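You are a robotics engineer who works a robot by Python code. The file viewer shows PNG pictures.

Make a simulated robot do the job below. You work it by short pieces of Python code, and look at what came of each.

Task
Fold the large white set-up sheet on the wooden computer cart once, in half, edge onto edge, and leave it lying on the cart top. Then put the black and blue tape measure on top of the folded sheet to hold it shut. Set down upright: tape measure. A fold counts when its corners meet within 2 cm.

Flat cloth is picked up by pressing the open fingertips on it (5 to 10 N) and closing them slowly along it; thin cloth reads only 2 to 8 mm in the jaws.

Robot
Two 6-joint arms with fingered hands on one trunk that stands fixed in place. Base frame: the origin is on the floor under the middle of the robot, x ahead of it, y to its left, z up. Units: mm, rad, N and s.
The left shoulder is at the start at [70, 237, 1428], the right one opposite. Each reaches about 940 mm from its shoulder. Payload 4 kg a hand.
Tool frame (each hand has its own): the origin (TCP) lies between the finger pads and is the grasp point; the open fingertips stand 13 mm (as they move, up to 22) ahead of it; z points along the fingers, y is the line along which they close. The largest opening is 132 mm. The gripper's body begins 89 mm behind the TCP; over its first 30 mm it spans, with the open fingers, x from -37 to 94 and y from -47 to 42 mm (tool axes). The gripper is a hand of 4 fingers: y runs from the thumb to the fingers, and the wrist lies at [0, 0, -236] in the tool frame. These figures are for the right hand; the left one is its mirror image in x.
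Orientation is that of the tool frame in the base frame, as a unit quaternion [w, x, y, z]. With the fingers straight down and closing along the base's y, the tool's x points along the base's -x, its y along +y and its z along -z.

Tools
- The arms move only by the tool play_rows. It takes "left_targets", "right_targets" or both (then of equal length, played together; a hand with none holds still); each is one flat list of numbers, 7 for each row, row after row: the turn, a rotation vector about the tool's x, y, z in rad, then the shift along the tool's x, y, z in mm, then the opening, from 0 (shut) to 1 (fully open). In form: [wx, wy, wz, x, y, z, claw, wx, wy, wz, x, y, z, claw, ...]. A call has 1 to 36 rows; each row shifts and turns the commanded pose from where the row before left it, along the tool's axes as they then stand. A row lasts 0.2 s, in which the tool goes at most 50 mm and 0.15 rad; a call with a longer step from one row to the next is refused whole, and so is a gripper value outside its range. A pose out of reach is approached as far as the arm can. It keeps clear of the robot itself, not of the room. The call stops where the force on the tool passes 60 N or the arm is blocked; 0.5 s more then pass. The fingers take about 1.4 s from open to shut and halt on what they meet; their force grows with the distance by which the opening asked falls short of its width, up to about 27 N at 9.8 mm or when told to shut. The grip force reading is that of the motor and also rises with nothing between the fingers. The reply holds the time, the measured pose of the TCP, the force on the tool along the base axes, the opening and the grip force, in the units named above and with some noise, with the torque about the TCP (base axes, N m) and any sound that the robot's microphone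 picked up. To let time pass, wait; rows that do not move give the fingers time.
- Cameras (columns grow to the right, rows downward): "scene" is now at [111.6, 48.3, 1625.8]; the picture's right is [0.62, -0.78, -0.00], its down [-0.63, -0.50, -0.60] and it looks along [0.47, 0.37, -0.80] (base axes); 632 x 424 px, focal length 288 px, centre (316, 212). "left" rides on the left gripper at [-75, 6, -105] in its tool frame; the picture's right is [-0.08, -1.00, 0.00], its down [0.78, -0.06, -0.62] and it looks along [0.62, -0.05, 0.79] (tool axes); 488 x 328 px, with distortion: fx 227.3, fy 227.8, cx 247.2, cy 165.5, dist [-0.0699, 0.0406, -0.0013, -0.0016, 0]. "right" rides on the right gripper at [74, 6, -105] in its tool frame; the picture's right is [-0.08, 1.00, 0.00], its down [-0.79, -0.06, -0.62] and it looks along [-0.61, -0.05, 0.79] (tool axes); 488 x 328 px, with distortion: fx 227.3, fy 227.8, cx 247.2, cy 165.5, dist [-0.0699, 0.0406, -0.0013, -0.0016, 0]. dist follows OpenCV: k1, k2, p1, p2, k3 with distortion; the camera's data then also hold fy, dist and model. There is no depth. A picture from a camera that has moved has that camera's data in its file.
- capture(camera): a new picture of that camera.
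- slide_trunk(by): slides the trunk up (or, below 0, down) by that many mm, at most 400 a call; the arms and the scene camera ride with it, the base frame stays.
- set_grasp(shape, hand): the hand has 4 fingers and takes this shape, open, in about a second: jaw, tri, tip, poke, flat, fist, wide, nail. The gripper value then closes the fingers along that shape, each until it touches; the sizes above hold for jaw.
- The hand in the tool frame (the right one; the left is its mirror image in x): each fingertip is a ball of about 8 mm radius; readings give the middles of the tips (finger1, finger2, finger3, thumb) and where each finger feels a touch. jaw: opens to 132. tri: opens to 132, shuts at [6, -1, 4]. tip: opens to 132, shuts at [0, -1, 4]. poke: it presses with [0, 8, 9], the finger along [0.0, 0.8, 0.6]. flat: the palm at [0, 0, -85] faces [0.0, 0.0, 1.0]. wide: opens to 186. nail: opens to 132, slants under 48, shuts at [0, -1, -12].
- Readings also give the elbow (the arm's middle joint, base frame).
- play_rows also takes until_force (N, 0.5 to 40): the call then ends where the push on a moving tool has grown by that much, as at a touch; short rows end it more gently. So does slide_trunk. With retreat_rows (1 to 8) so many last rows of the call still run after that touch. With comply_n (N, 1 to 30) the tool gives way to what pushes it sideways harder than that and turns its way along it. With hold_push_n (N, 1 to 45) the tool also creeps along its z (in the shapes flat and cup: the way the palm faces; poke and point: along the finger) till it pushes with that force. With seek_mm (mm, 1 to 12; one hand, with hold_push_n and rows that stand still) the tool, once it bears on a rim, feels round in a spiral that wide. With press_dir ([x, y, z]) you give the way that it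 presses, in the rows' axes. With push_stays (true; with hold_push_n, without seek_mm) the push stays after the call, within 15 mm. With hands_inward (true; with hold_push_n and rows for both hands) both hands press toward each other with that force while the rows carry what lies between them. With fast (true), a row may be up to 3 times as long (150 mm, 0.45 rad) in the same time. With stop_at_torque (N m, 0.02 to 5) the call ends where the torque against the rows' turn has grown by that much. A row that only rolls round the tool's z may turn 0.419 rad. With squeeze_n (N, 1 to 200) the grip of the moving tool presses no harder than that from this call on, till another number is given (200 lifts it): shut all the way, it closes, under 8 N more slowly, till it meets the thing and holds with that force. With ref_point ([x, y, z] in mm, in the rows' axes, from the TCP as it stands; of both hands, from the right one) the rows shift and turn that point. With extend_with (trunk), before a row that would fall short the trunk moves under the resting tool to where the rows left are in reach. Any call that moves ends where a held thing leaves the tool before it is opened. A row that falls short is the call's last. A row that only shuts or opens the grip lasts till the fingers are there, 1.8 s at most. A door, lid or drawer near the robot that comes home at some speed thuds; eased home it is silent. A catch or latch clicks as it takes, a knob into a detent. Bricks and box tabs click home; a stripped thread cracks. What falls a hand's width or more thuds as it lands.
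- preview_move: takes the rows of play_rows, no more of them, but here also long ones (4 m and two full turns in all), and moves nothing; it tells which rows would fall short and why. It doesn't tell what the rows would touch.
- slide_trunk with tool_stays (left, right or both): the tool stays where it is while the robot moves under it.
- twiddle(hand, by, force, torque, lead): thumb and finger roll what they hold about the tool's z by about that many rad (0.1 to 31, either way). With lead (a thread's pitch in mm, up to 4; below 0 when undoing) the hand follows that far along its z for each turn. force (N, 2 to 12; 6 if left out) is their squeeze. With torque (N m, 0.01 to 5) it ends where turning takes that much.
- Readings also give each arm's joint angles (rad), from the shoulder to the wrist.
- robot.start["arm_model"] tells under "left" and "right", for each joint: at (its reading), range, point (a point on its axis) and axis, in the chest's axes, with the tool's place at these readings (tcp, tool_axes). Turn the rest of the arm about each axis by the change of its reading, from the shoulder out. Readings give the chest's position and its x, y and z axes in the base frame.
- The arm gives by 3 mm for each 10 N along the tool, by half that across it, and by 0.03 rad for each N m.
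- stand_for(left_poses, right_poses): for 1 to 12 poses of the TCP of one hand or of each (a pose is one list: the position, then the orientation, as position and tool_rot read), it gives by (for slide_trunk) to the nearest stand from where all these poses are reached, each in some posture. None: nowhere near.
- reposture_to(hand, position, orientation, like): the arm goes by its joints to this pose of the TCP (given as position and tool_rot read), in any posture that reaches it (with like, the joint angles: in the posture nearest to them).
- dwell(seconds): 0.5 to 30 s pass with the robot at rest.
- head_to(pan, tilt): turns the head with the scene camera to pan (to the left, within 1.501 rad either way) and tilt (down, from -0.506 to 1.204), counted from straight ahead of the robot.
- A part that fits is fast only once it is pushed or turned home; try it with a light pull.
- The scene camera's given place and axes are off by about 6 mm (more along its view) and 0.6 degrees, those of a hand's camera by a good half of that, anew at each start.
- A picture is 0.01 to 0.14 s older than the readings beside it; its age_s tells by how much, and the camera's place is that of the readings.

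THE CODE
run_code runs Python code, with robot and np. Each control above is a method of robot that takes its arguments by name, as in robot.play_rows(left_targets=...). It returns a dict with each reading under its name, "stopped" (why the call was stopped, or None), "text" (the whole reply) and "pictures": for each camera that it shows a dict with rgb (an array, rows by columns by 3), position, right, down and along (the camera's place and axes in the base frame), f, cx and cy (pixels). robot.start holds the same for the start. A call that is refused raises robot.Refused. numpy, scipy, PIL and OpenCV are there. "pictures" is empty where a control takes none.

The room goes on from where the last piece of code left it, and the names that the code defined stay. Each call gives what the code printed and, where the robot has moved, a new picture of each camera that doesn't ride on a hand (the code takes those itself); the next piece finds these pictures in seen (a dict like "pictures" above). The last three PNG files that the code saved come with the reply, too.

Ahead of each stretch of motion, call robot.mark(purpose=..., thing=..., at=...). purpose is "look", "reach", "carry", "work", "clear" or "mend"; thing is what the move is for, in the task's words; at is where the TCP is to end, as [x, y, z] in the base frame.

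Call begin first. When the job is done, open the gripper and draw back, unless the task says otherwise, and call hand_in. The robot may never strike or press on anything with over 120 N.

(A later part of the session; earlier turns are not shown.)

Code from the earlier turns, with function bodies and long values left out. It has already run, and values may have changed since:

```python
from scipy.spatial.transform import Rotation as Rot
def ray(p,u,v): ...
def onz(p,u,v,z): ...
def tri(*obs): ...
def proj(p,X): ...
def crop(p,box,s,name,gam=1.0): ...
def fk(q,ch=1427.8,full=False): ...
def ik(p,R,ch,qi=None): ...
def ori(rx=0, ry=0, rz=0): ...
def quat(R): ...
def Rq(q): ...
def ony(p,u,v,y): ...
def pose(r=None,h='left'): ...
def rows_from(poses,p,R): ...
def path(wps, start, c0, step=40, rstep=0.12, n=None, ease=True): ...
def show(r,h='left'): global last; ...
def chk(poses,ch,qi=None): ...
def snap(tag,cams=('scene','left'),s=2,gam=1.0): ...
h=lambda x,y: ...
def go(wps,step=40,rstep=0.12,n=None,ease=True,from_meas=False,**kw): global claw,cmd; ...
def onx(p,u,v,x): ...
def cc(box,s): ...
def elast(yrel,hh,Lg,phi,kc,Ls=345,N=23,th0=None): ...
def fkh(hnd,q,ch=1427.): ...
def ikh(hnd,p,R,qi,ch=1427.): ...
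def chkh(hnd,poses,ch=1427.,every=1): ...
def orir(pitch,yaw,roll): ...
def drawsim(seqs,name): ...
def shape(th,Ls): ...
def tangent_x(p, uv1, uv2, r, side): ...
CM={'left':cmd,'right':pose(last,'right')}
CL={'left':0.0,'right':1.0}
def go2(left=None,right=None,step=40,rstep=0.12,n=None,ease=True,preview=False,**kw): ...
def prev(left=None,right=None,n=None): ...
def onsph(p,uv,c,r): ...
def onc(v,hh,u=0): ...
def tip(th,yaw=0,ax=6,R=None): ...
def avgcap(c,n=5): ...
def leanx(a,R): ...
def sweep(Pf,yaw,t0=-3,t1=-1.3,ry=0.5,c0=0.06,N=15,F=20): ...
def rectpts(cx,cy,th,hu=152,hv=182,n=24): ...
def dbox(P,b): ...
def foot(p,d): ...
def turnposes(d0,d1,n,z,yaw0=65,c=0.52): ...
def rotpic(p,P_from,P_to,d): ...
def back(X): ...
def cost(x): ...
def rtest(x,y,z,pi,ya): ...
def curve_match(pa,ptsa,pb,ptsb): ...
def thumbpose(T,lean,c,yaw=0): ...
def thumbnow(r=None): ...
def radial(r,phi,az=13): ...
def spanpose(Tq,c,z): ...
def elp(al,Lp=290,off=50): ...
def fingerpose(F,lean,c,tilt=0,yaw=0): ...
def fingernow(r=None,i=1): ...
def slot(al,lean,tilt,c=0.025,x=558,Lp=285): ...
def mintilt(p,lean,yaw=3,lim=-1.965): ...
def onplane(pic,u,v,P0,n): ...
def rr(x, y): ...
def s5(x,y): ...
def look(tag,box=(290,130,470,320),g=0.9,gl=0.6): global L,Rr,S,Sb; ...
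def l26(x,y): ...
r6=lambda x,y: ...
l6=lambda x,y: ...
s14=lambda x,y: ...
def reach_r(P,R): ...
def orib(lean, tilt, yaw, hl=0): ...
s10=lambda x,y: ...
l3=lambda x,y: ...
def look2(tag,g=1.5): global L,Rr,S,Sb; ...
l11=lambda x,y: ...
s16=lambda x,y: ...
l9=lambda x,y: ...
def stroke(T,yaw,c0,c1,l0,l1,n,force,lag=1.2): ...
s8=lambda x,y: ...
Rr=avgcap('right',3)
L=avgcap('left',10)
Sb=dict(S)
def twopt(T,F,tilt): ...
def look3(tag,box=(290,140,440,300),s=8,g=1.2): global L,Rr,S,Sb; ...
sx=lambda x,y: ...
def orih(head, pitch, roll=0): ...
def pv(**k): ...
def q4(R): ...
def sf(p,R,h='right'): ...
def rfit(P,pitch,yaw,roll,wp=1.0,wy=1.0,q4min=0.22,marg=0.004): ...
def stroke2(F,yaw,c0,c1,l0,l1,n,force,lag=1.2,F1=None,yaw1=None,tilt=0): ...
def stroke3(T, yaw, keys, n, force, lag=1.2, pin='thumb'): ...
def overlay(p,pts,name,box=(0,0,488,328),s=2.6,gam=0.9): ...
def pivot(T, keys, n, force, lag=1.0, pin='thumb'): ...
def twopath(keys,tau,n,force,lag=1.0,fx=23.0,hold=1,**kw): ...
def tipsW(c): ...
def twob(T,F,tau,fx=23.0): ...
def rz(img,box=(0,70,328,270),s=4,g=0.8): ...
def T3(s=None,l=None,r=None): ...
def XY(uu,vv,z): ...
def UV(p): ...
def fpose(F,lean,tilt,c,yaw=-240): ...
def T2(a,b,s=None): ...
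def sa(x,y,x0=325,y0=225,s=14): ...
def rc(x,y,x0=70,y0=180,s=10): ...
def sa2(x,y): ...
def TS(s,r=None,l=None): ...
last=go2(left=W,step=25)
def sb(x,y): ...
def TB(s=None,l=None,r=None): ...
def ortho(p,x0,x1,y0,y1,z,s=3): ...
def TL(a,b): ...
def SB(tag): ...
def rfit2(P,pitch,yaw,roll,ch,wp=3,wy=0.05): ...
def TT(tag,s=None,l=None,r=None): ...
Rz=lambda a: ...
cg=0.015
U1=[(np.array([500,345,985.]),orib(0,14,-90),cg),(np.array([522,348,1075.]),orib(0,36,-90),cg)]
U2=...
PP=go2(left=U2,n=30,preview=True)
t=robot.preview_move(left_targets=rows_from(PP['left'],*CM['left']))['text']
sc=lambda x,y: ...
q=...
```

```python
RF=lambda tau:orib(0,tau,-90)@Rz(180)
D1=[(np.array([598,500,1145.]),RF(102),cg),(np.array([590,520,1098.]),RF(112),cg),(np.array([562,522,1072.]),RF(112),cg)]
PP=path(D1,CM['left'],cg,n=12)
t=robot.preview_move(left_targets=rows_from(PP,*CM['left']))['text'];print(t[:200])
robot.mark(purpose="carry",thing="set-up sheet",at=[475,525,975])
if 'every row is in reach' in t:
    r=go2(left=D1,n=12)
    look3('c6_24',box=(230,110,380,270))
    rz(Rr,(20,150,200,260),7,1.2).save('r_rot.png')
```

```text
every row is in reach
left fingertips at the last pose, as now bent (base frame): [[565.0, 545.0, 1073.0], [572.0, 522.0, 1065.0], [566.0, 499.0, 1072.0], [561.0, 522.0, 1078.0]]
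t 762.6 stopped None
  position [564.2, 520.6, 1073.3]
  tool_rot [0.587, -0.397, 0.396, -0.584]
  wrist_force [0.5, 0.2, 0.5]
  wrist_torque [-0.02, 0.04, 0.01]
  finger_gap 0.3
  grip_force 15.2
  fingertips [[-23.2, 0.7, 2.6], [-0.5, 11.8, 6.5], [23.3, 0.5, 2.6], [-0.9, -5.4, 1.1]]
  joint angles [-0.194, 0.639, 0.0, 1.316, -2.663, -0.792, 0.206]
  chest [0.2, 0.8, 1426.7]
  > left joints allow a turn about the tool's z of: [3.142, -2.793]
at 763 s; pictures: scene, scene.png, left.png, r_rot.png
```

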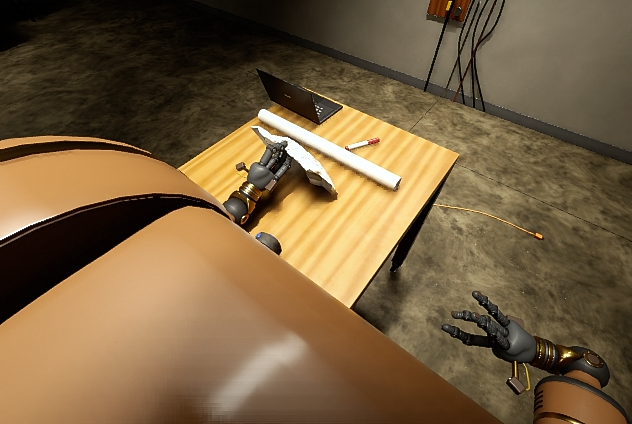

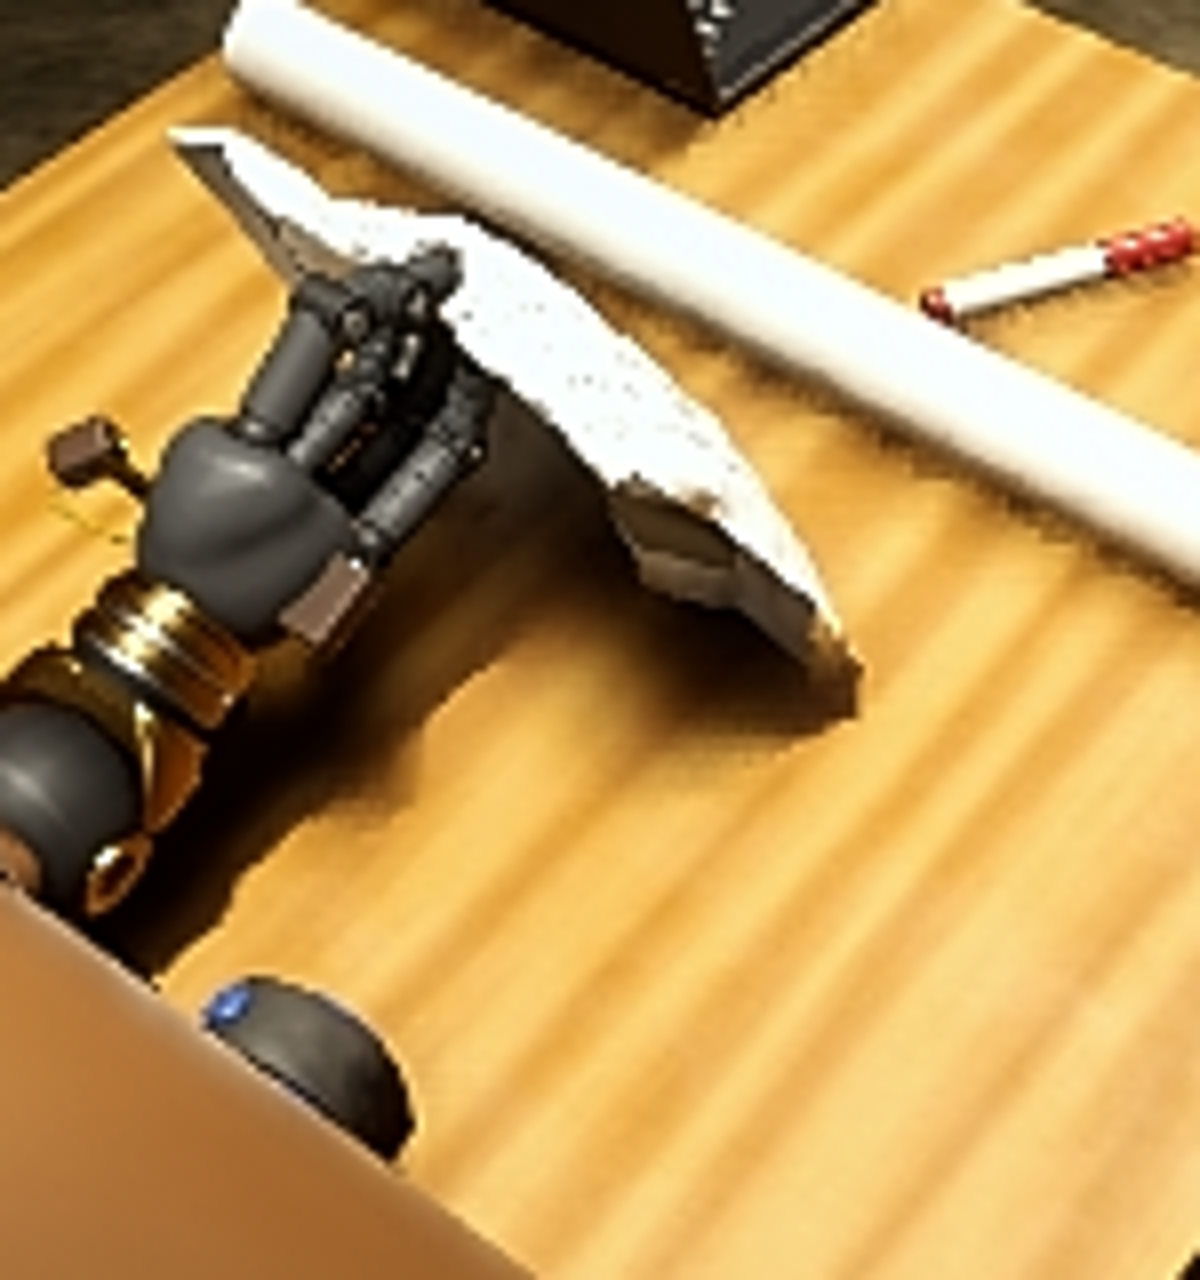

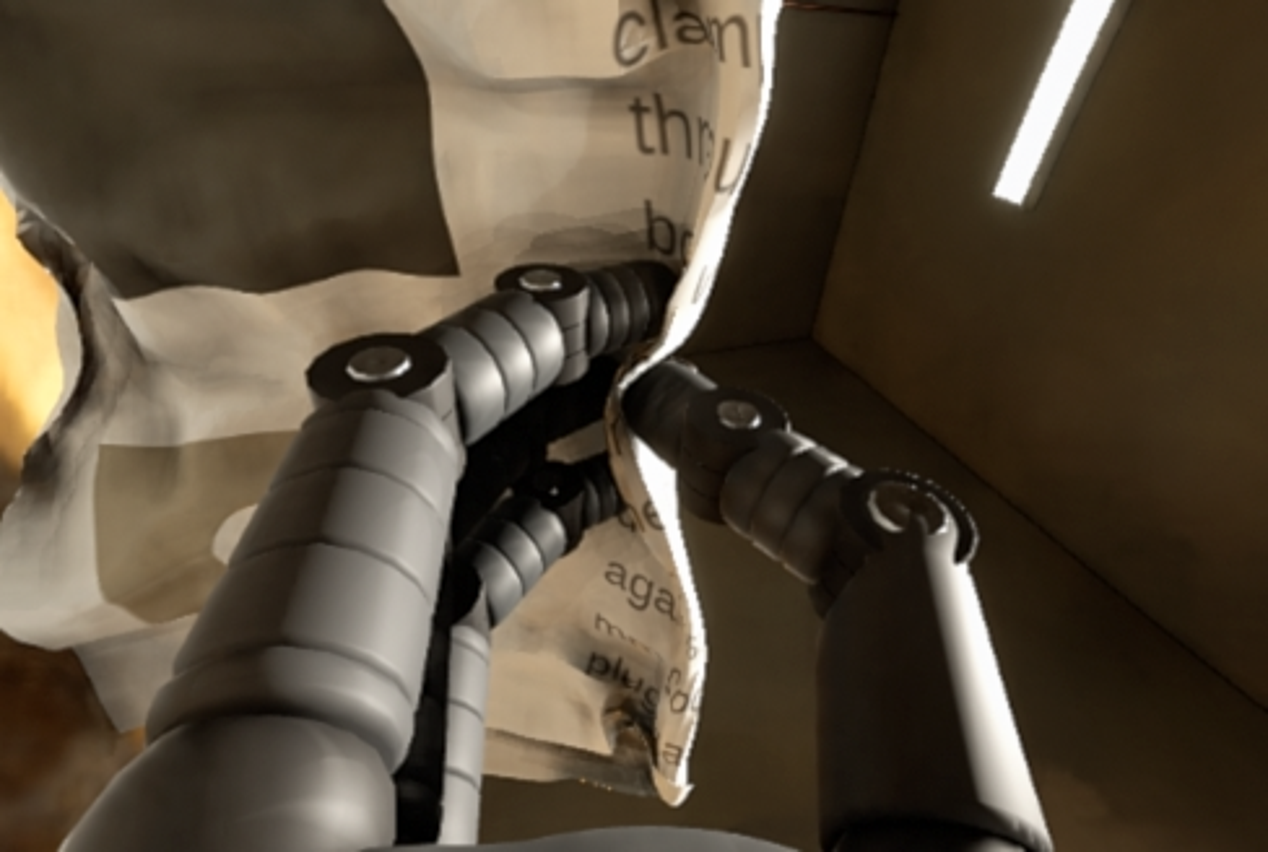

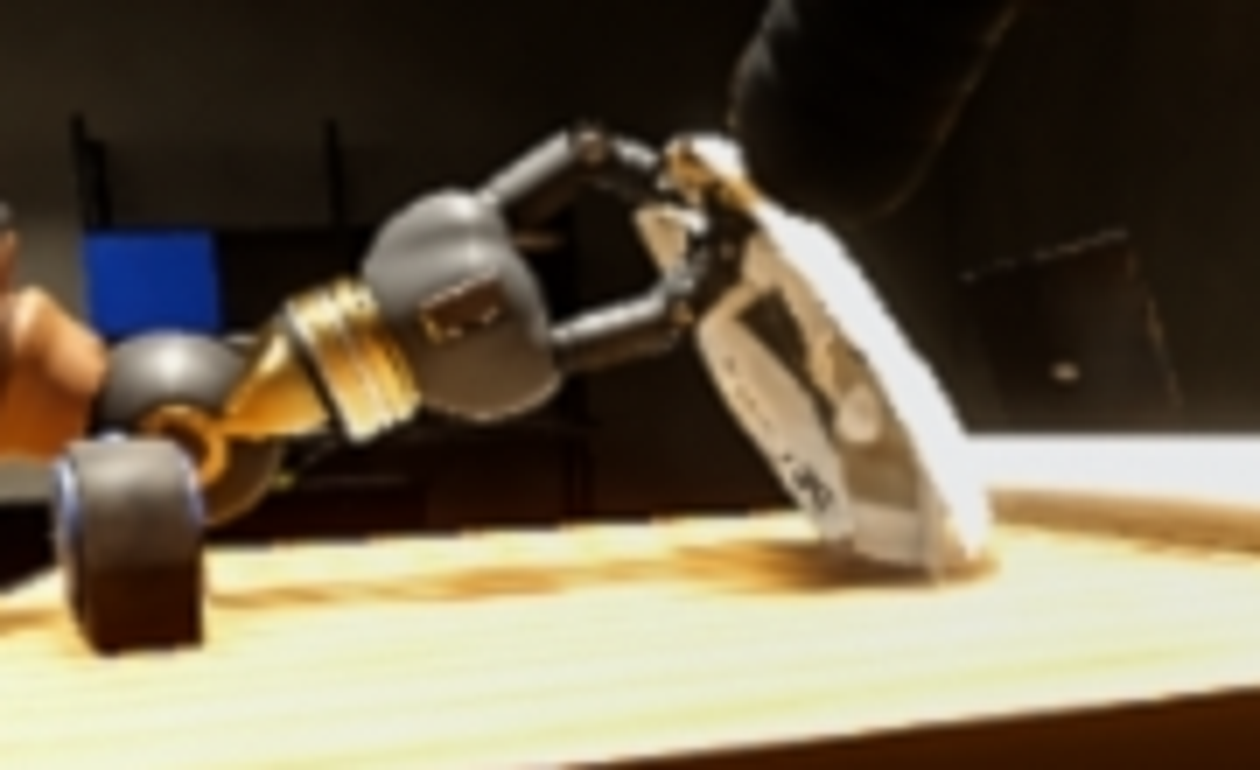

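```python
D2=[(np.array([524,524,1055.]),RF(108),cg),(np.array([490,525,1030.]),RF(100),cg),(np.array([464,525,1000.]),RF(86),cg)]
PP=path(D2,CM['left'],cg,n=11)
t=robot.preview_move(left_targets=rows_from(PP,*CM['left']))['text'];print(t[:200])
if 'every row is in reach' in t:
    r=go2(left=D2,n=11)
    look3('c6_25',box=(220,110,370,270))
    rz(Rr,(20,150,200,260),7,1.2).save('r_rot.png')
```

```text
every row is in reach
left fingertips at the last pose, as now bent (base frame): [[467.0, 547.0, 1000.0], [469.0, 524.0, 989.0], [467.0, 501.0, 1000.0], [466.0, 524.0, 1006.0]]
t 765.4 stopped None
  position [463.8, 524.3, 1001.4]
  tool_rot [-0.483, 0.519, -0.518, 0.48]
  wrist_force [0.1, -0.8, -0.8]
  wrist_torque [0.0, -0.04, 0.01]
  finger_gap 0.3
  grip_force 15.2
  fingertips [[-23.2, 0.7, 2.6], [-0.5, 11.8, 6.5], [23.3, 0.5, 2.6], [-0.9, -5.4, 1.1]]
  joint angles [-0.66, 0.904, 0.0, 1.642, -2.138, -0.543, -0.117]
  chest [0.2, 0.8, 1426.7]
  > left joints allow a turn about the tool's z of: [2.793, -3.142]
at 765 s; pictures: scene, scene.png, left.png, r_rot.png
```

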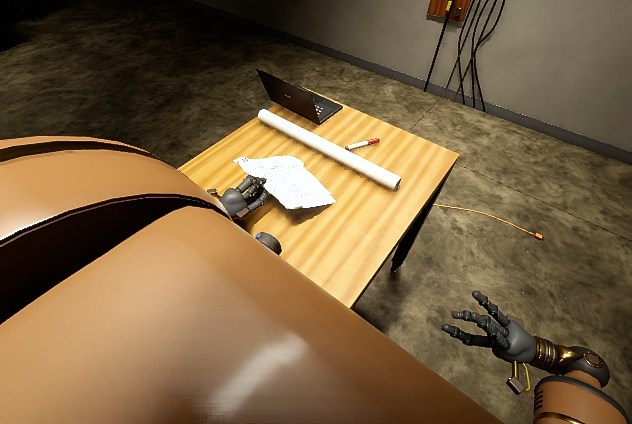

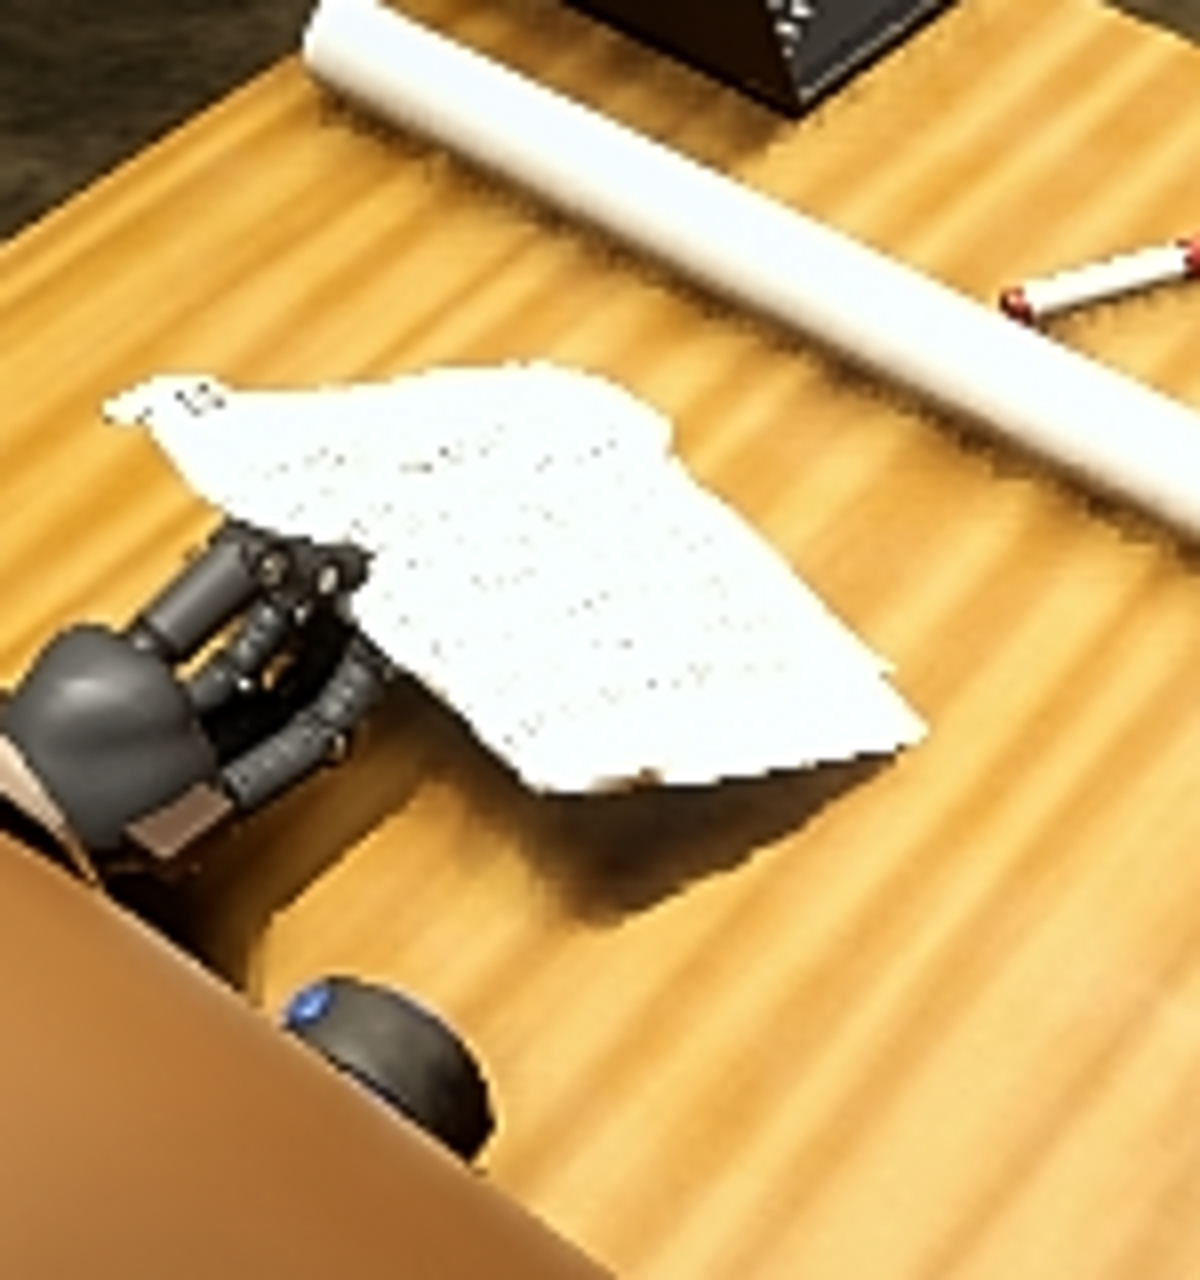

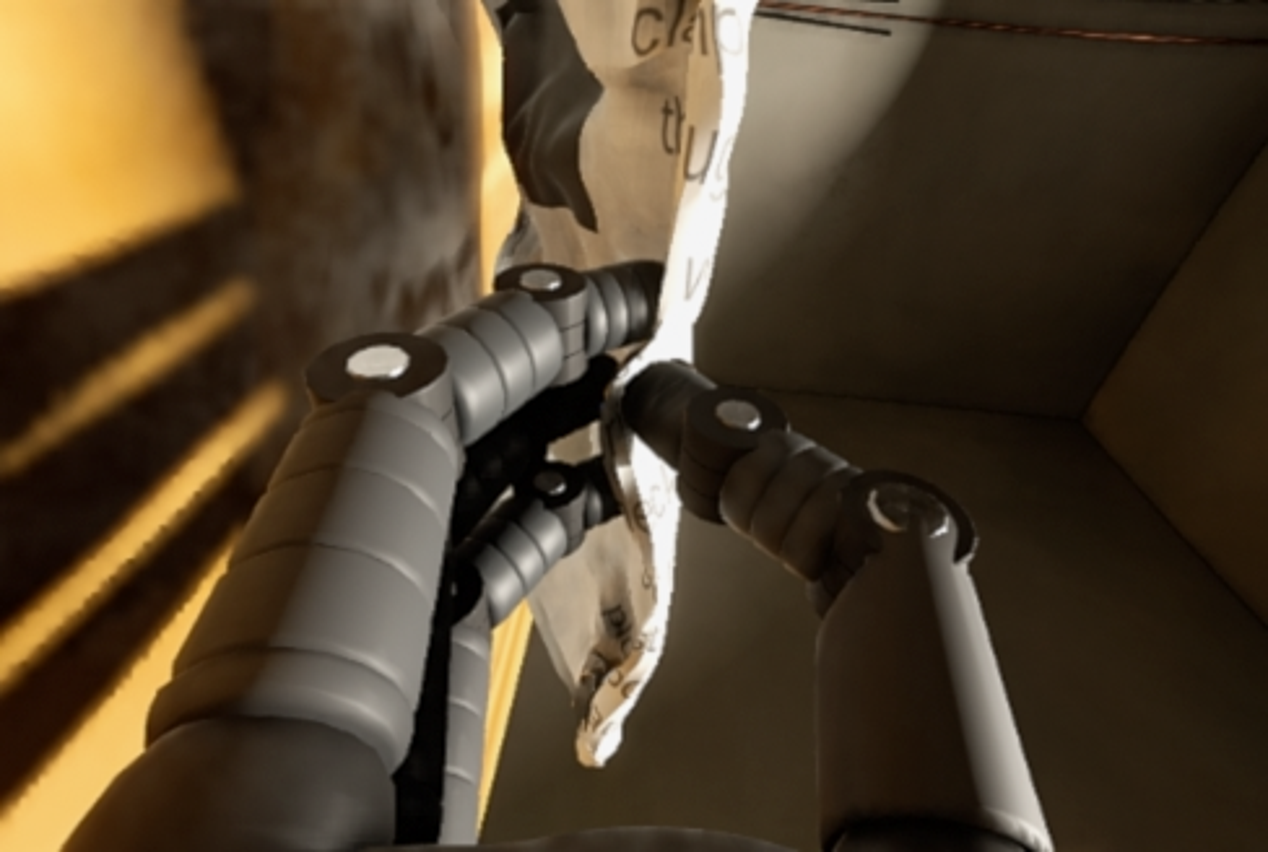

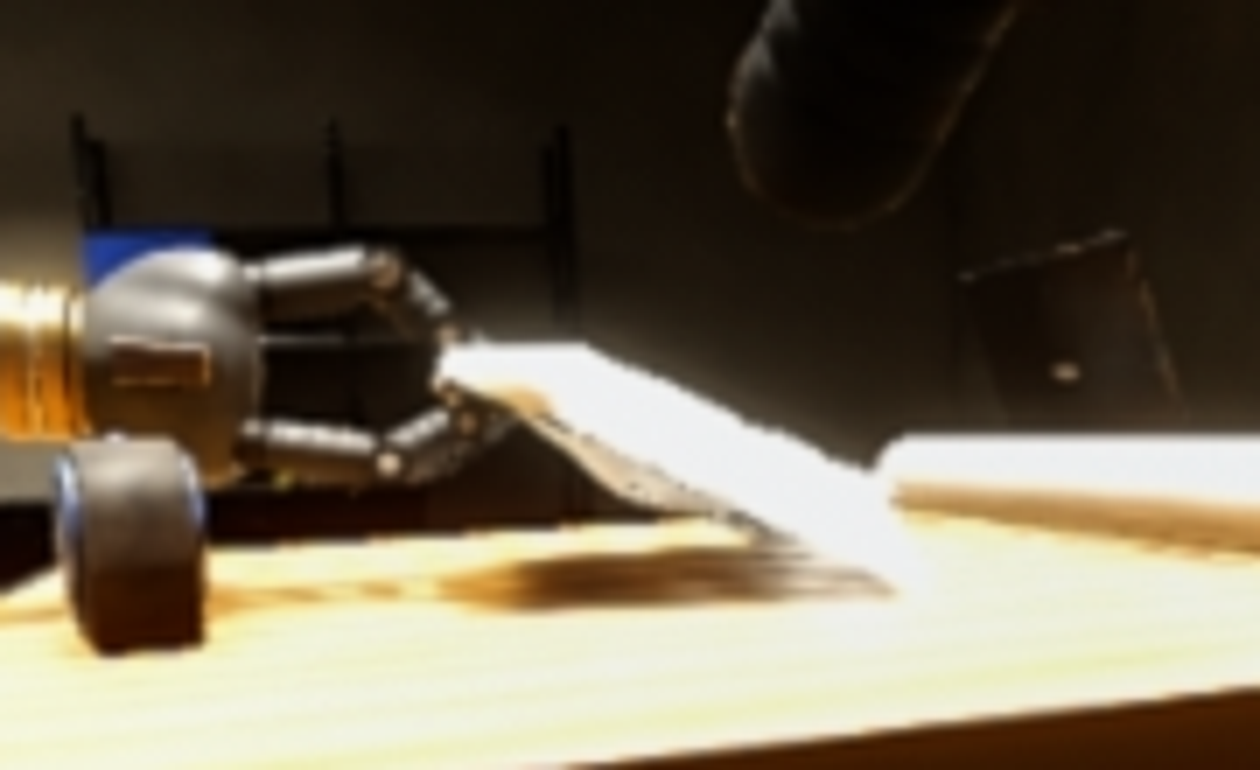

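```python
sc=lambda x,y:(220+x/8-0.5,110+y/8-0.5)
for nm,xy in dict(Bfar=(928,737),Afar=(895,668),e1=(665,460),e2=(672,425),e3=(610,382),e4=(540,362),e5=(430,372),e6=(280,392),apex=(103,408)).items():
    print(nm,[onz(Sb,*sc(*xy),z).round(0)[:2].tolist() for z in (916,930,945,960,980)])
Lx=avgcap('left',10)
crop(Lx,(150,0,300,150),8,'left.png',0.7)
crop(avgcap('scene',10),(230,145,345,215),11,'scene.png',5)
rz(avgcap('right',10),(80,190,160,245),16,2.5).save('r_rot.png')
```

```text
Bfar [[598.0, 354.0], [588.0, 348.0], [578.0, 342.0], [567.0, 335.0], [553.0, 327.0]]
Afar [[619.0, 386.0], [609.0, 380.0], [598.0, 372.0], [587.0, 365.0], [572.0, 355.0]]
e1 [[653.0, 537.0], [642.0, 527.0], [630.0, 517.0], [619.0, 506.0], [603.0, 492.0]]
e2 [[672.0, 549.0], [660.0, 539.0], [648.0, 528.0], [637.0, 517.0], [621.0, 503.0]]
e3 [[676.0, 589.0], [664.0, 578.0], [652.0, 566.0], [640.0, 555.0], [624.0, 539.0]]
e4 [[666.0, 622.0], [655.0, 611.0], [643.0, 599.0], [631.0, 586.0], [616.0, 570.0]]
e5 [[630.0, 657.0], [620.0, 645.0], [609.0, 632.0], [598.0, 619.0], [583.0, 602.0]]
e6 [[579.0, 701.0], [569.0, 688.0], [559.0, 674.0], [549.0, 660.0], [536.0, 641.0]]
apex [[522.0, 755.0], [514.0, 741.0], [505.0, 726.0], [496.0, 711.0], [485.0, 691.0]]
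at 765 s; pictures: left.png, scene.png, r_rot.png
```

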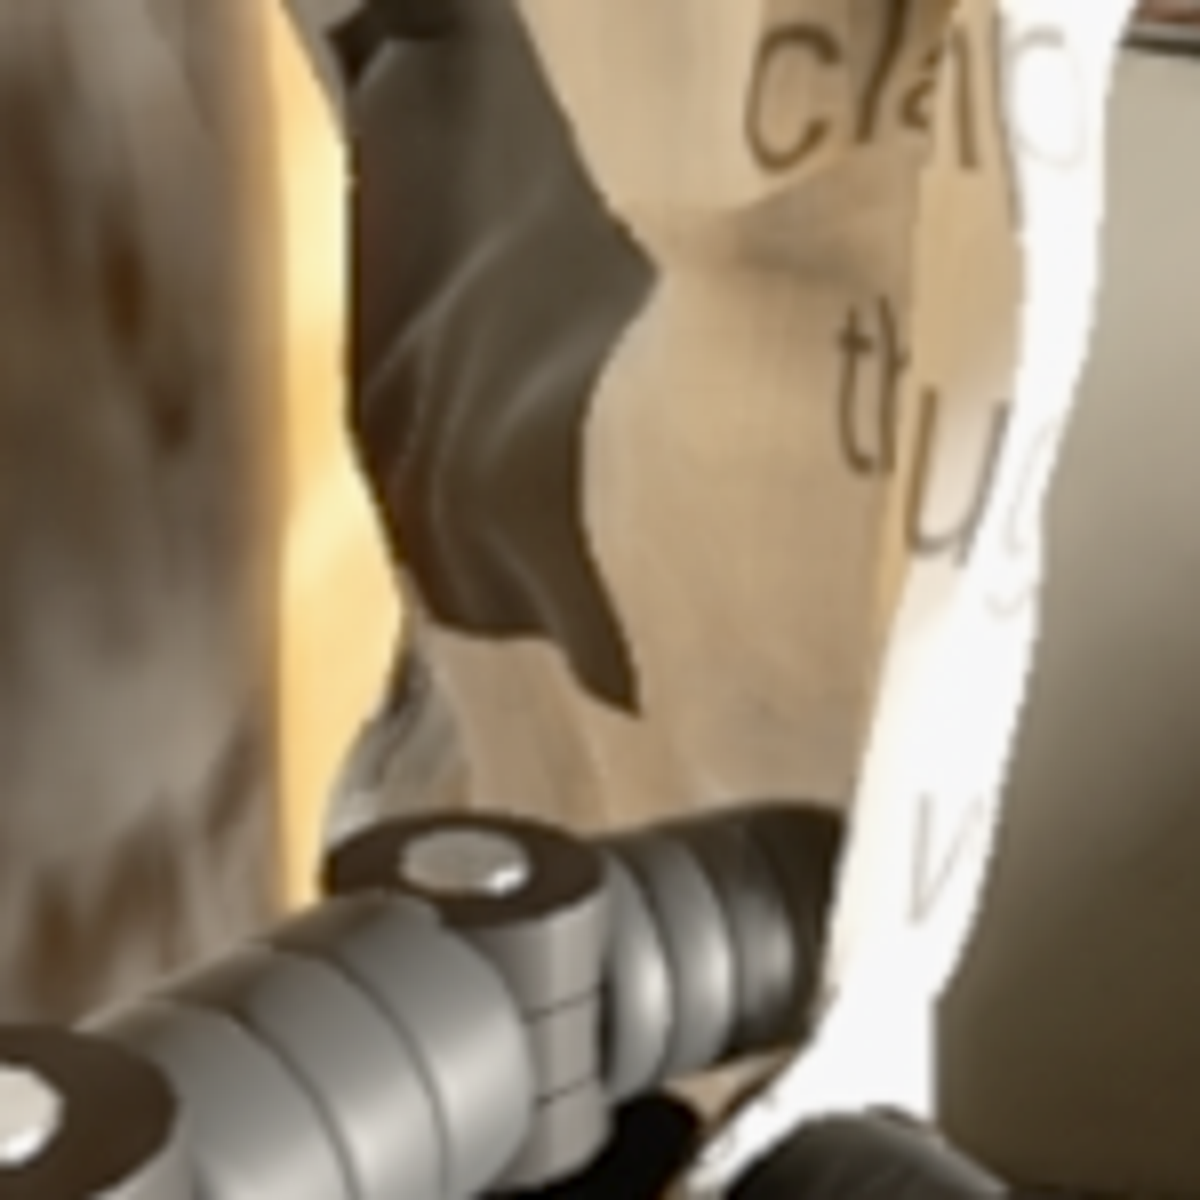

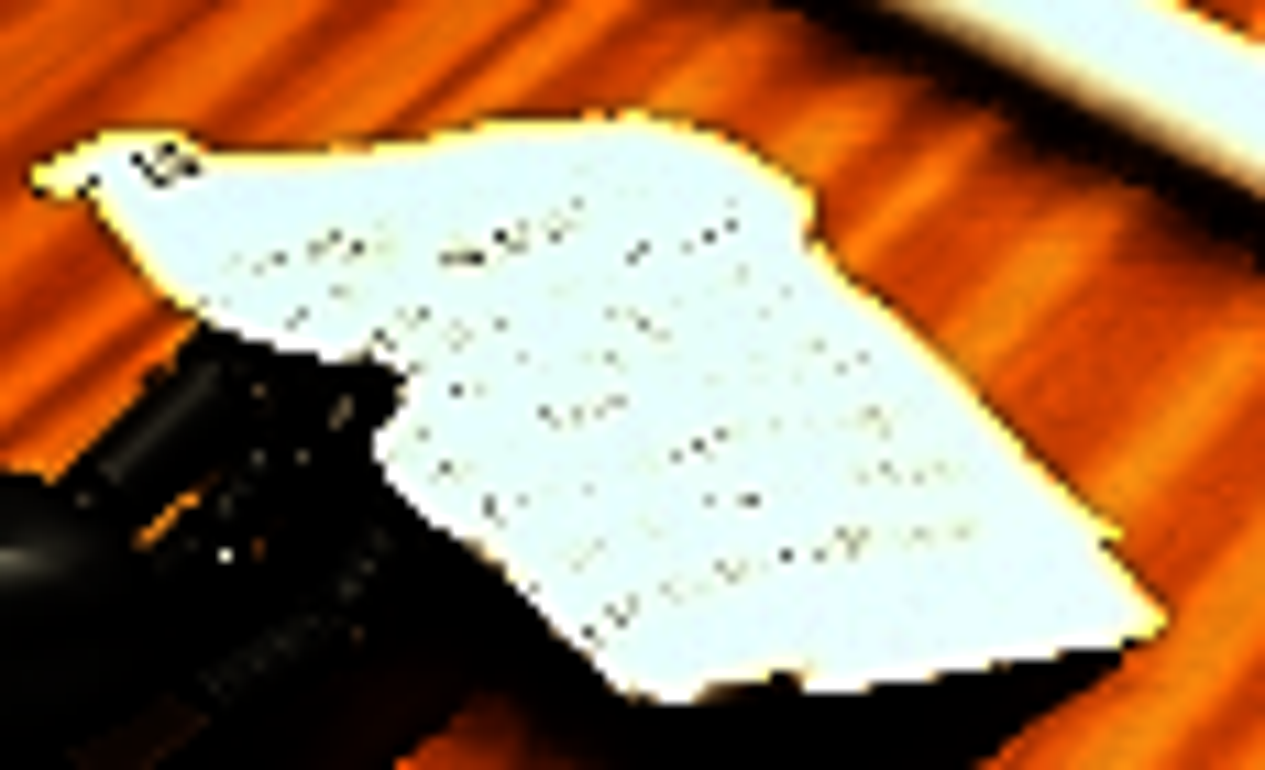

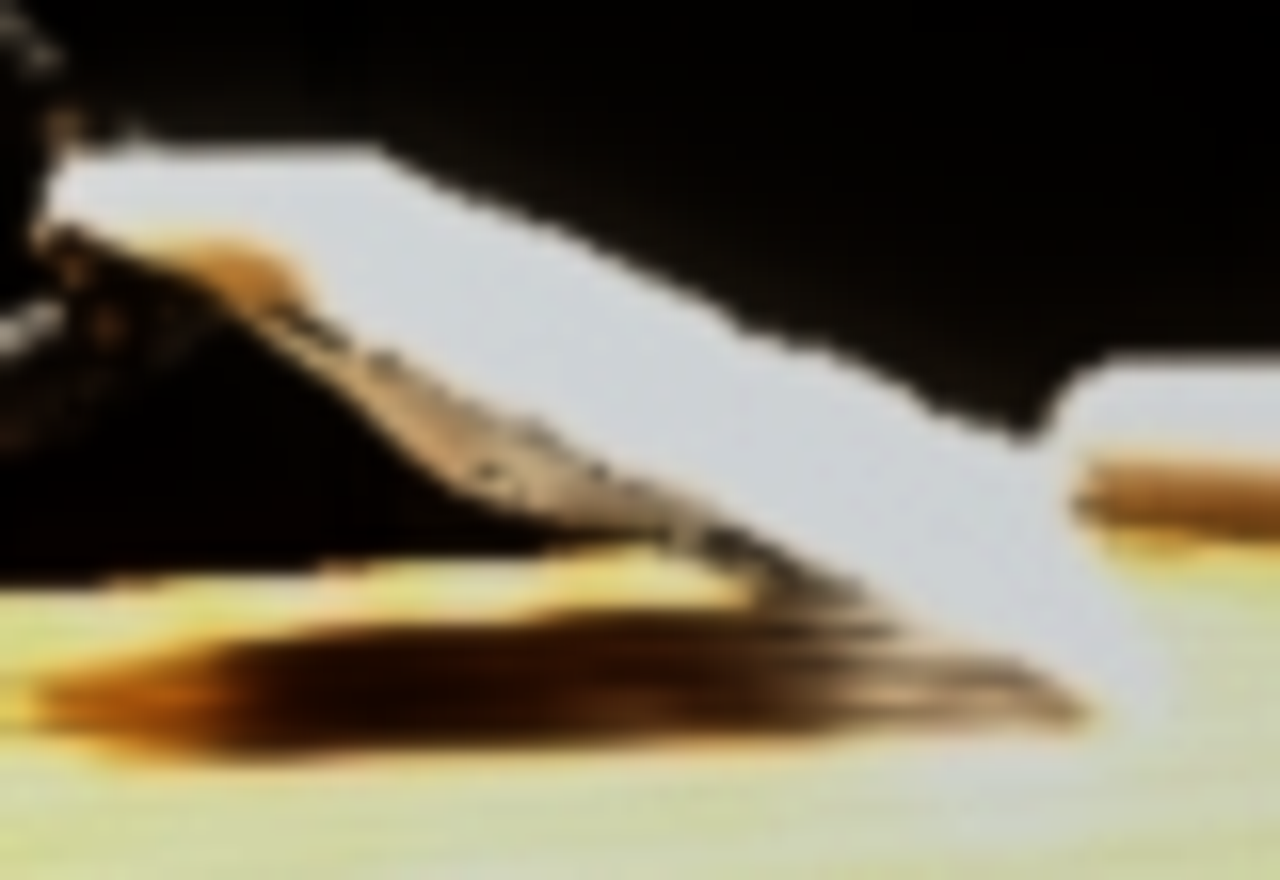

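```python
robot.mark(purpose="clear",thing="set-up sheet",at=[395,530,1020])
a=(np.array([455,525,982.]),RF(72),cg)
b=(np.array([450,525,980.]),RF(66),0.25)
c=(np.array([400,530,1005.]),RF(56),0.3)
PP=path([a],CM['left'],cg,n=5)+path([b],a[:2],cg,n=2,ease=False)+path([c],b[:2],0.25,n=5)
t=robot.preview_move(left_targets=rows_from(PP,*CM['left']))['text'];print(t[:200])
r=robot.play_rows(left_targets=rows_from(PP,*CM['left']));show(r)
CM['left']=c[:2] if not r['stopped'] else pose(r,'left');CL['left']=0.3
look3('c6_26',box=(220,110,370,270))
rz(Rr,(20,150,200,260),7,1.2).save('r_rot.png')
```

```text
left hand would fall short: row 9, 10, 11, 12 (row 9: joint 1 at its end (1 is at the shoulder); short by 5.0 mm and 0.017 rad; the last pose is in reach with the trunk moved by -650.0 mm; with extend
t 768.5 stopped None
  position [435.2, 523.6, 988.3]
  tool_rot [-0.371, 0.603, -0.602, 0.369]
  wrist_force [-0.6, 0.1, 0.4]
  wrist_torque [0.0, 0.0, 0.03]
  finger_gap 49.5
  grip_force 0.1
  fingertips [[-22.6, 31.8, 5.3], [1.0, 32.6, 4.4], [23.6, 32.6, 5.6], [-0.2, -34.2, 4.4]]
  joint angles [-1.161, 1.607, 0.0, 1.874, -1.189, -0.756, -0.454]
  chest [-0.3, 0.9, 1426.7]
  > left hand out of reach, approached as far as the arm can: row 9 (row 9: joint 1 at its end (1 is at the shoulder); short by 4.0 mm and 0.017 rad)
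  > left joints allow a turn about the tool's z of: [2.443, -3.491]
at 769 s; pictures: scene, scene.png, left.png, r_rot.png
```

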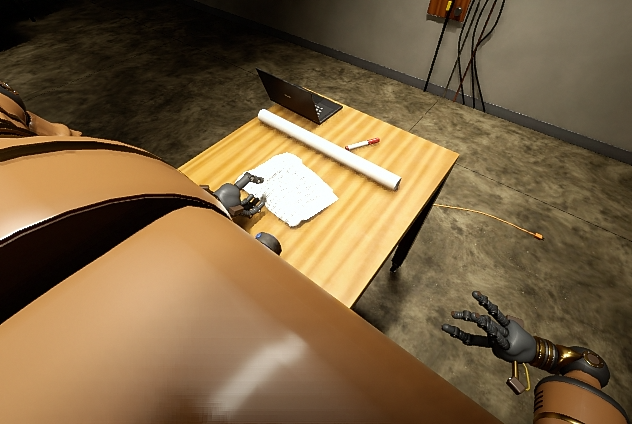

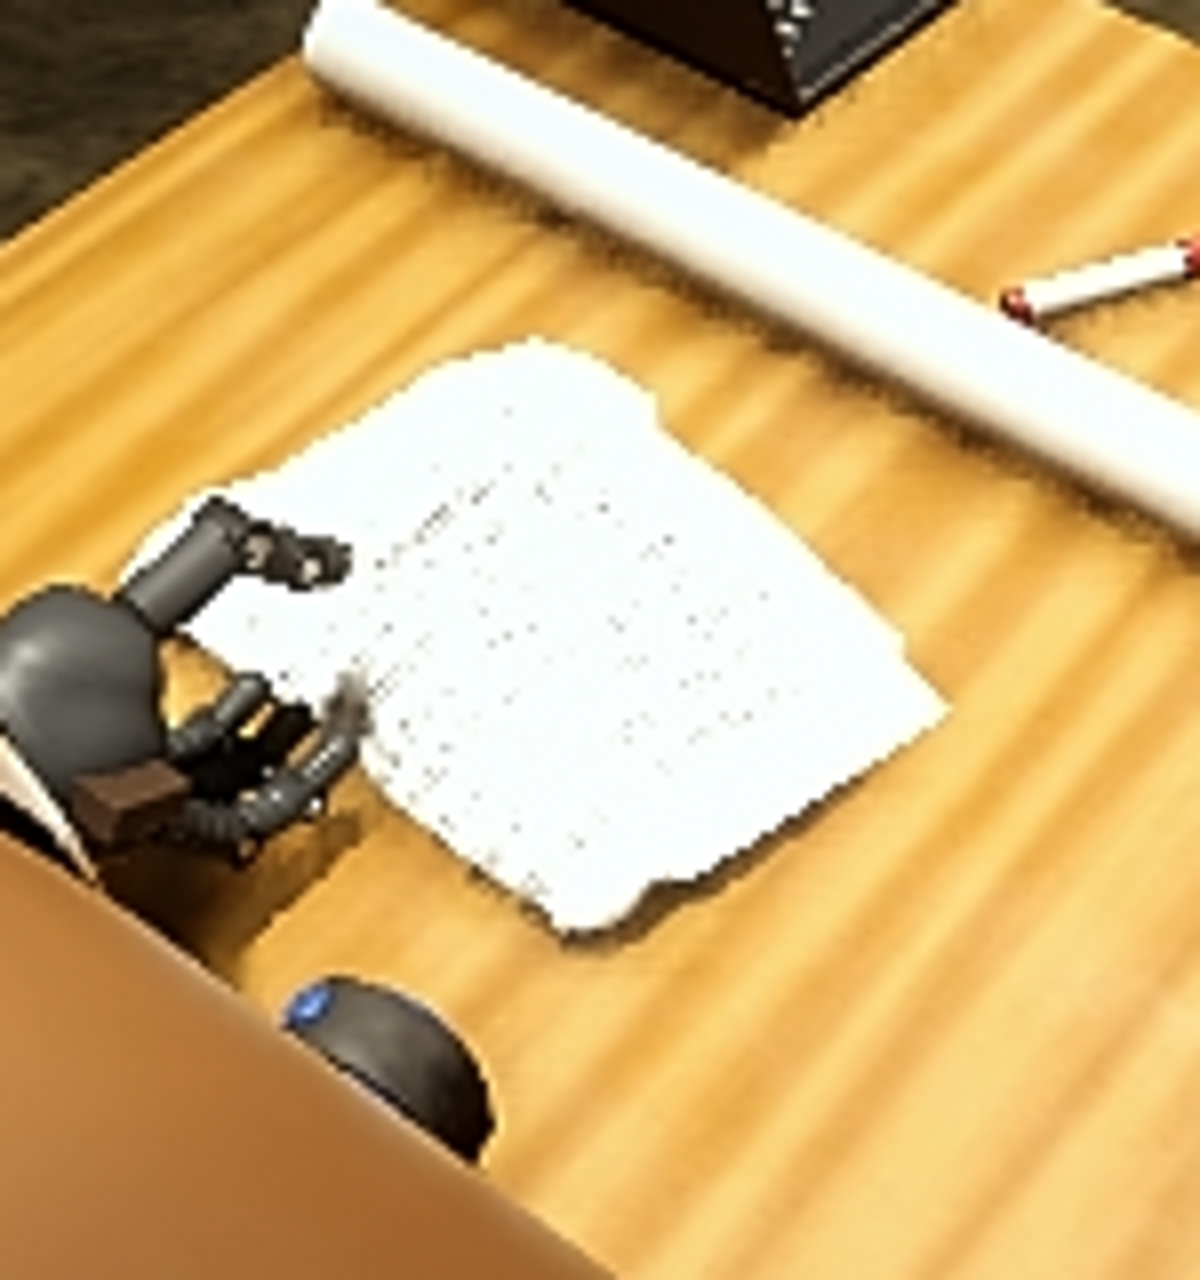

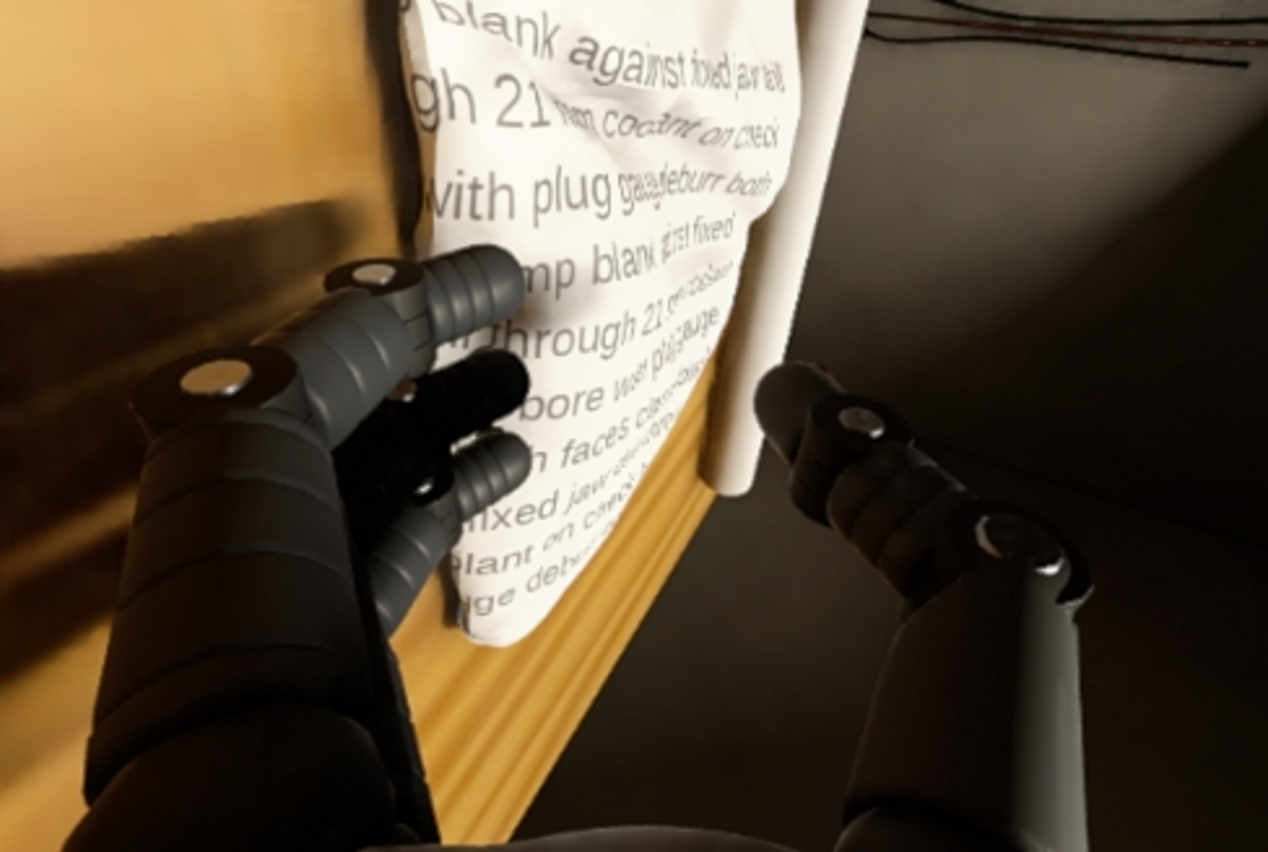

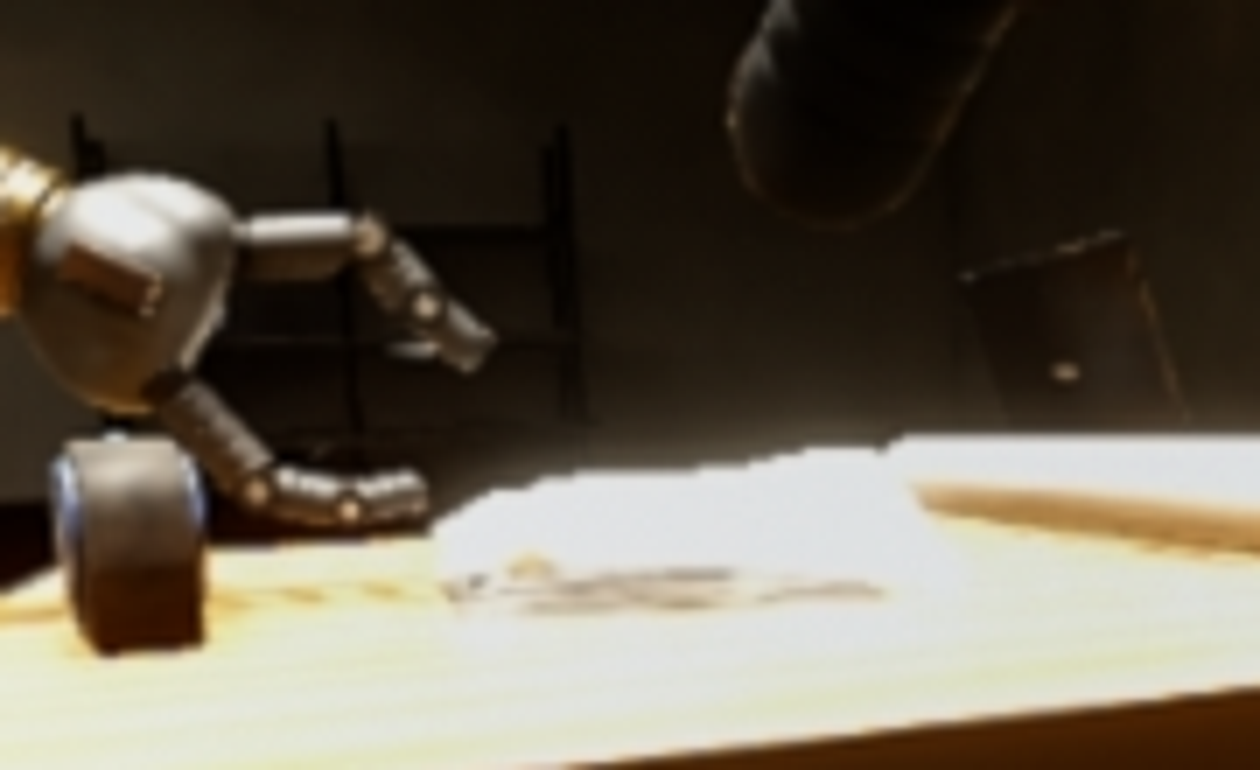

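```python
CM['left']=pose(last,'left');CL['left']=0.3
V=[(np.array([462,535,1030.]),RF(58),0.5),(np.array([570,600,1050.]),RF(36)@Rz(-12),0.9)]
PP=path(V,CM['left'],0.3,n=10)
t=robot.preview_move(left_targets=rows_from(PP,*CM['left']))['text'];print(t[:300])
robot.mark(purpose="look",thing="set-up sheet",at=[570,600,1050])
if 'every row is in reach' in t:
    r=go2(left=V,n=10)
    look3('c6_27',box=(220,110,370,270))
    rz(Rr,(20,150,200,260),7,1.2).save('r_rot.png')
```

```text
left hand would fall short: row 1, 2, 3, 4, 5, 6, 7, 8, 9, 10 (row 1: joint 1 at its end (1 is at the shoulder); short by 9.0 mm and 0.017 rad; another posture of the arm reaches the last pose; with extend_with the robot looks for a place from which the rows are in reach)
left fingertips at the last
at 769 s; pictures: scene
```

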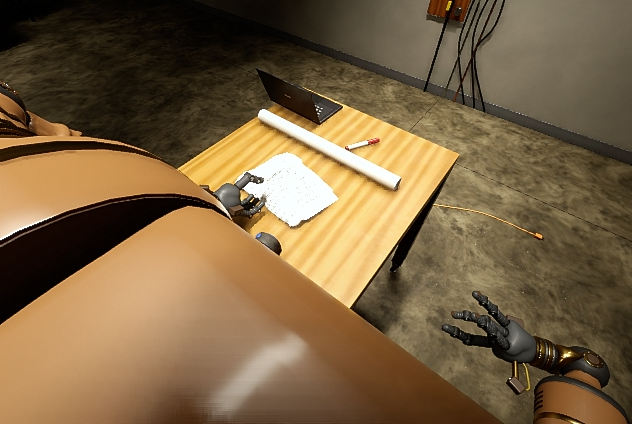

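```python
print(robot.preview_move(left_targets=[0,0,0,0,0,0,0.3])['text'])
print([fingernow(i=i).round(0) for i in range(3)],thumbnow().round(0))
RG=lambda lean,tau,roll:orib(0,tau,-90)@Rz(roll) if lean==0 else Rot.from_euler('z',lean,degrees=True).as_matrix()@orib(0,tau,-90)@Rz(roll)
V=[(np.array([455,520,1003.]),RG(5,66,180),0.35),(np.array([510,550,1040.]),RG(18,58,180),0.6),(np.array([585,605,1055.]),RG(22,40,180),0.9)]
q=np.array([-0.9,1.2,0,1.8,-1.4,-0.5,-0.5])
for p,R,c in V:
    q,e=ikh('left',p,R,q);print(p,q.round(2),round(e,1),'wrist',(p-236*R[:,2]).round(0),'cam',(p+R@np.array([-75,6,-105])).round(0))
PP=path(V,CM['left'],0.3,n=11)
t=robot.preview_move(left_targets=rows_from(PP,*CM['left']))['text'];print(t[:500])
```

```text
every row is in reach
left fingertips at the last pose, as now bent (base frame): [[426.0, 547.0, 957.0], [426.0, 524.0, 957.0], [426.0, 501.0, 956.0], [455.0, 524.0, 1016.0]]
[array([425., 546., 958.]), array([424., 523., 957.]), array([426., 500., 957.])] [ 455.  524. 1017.]
[ 455.  520. 1003.] [-0.91  1.32  0.    1.91 -1.07 -0.57 -0.79] 0.0 wrist [ 240.  501. 1099.] cam [ 350.  586. 1040.]
[ 510.  550. 1040.] [-0.67  1.37  0.    1.96 -0.22 -0.65 -1.39] 0.0 wrist [ 320.  488. 1165.] cam [ 399.  593. 1091.]
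[ 585.  605. 1055.] [ 0.    1.02  0.    1.64  0.68 -0.99 -2.6 ] 0.0 wrist [ 444.  548. 1236.] cam [ 490.  648. 1132.]
every row is in reach
left fingertips at the last pose, as now bent (base frame): [[558.0, 619.0, 1029.0], [566.0, 598.0, 1029.0], [574.0, 576.0, 1029.0], [613.0, 616.0, 1073.0]]
at 769 s; pictures: scene
```

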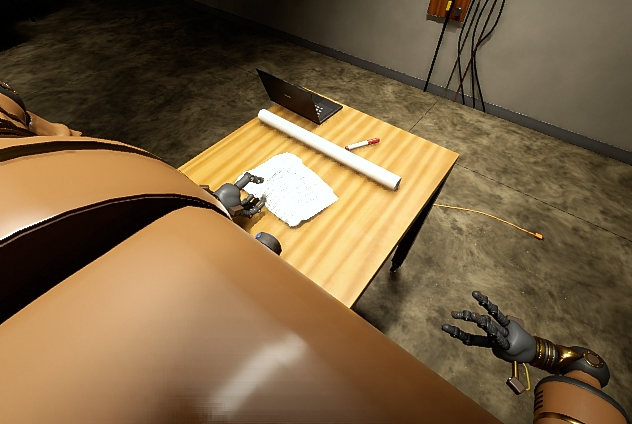

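```python
V=[(np.array([452,517,1006.]),RG(6,67,180),0.25),(np.array([505,548,1050.]),RG(20,61,180),0.25),(np.array([590,612,1065.]),RG(22,42,180),0.75)]
PP=path(V,CM['left'],0.3,n=11)
t=robot.preview_move(left_targets=rows_from(PP,*CM['left']))['text'];print(t[:300])
if 'every row is in reach' in t:
    r=go2(left=V,n=11)
    look3('c6_27',box=(220,110,370,270))
    rz(Rr,(20,150,200,260),7,1.2).save('r_rot.png')
```

```text
every row is in reach
left fingertips at the last pose, as now bent (base frame): [[564.0, 627.0, 1039.0], [572.0, 605.0, 1039.0], [580.0, 584.0, 1038.0], [617.0, 623.0, 1083.0]]
t 772.0 stopped None
  position [591.6, 613.4, 1064.9]
  tool_rot [-0.295, 0.775, -0.522, 0.199]
  wrist_force [-0.5, 0.4, 0.6]
  wrist_torque [-0.01, 0.0, -0.02]
  finger_gap 134.2
  grip_force 0.0
  fingertips [[-23.4, 77.3, 2.9], [-0.5, 78.6, 3.0], [23.3, 79.1, 3.2], [0.3, -78.6, 1.5]]
  joint angles [0.007, 1.033, 0.0, 1.628, 0.684, -0.958, -2.601]
  chest [0.1, 0.9, 1427.0]
  > left joints allow a turn about the tool's z of: [0.349, -5.585]
at 772 s; pictures: scene, scene.png, left.png, r_rot.png
```

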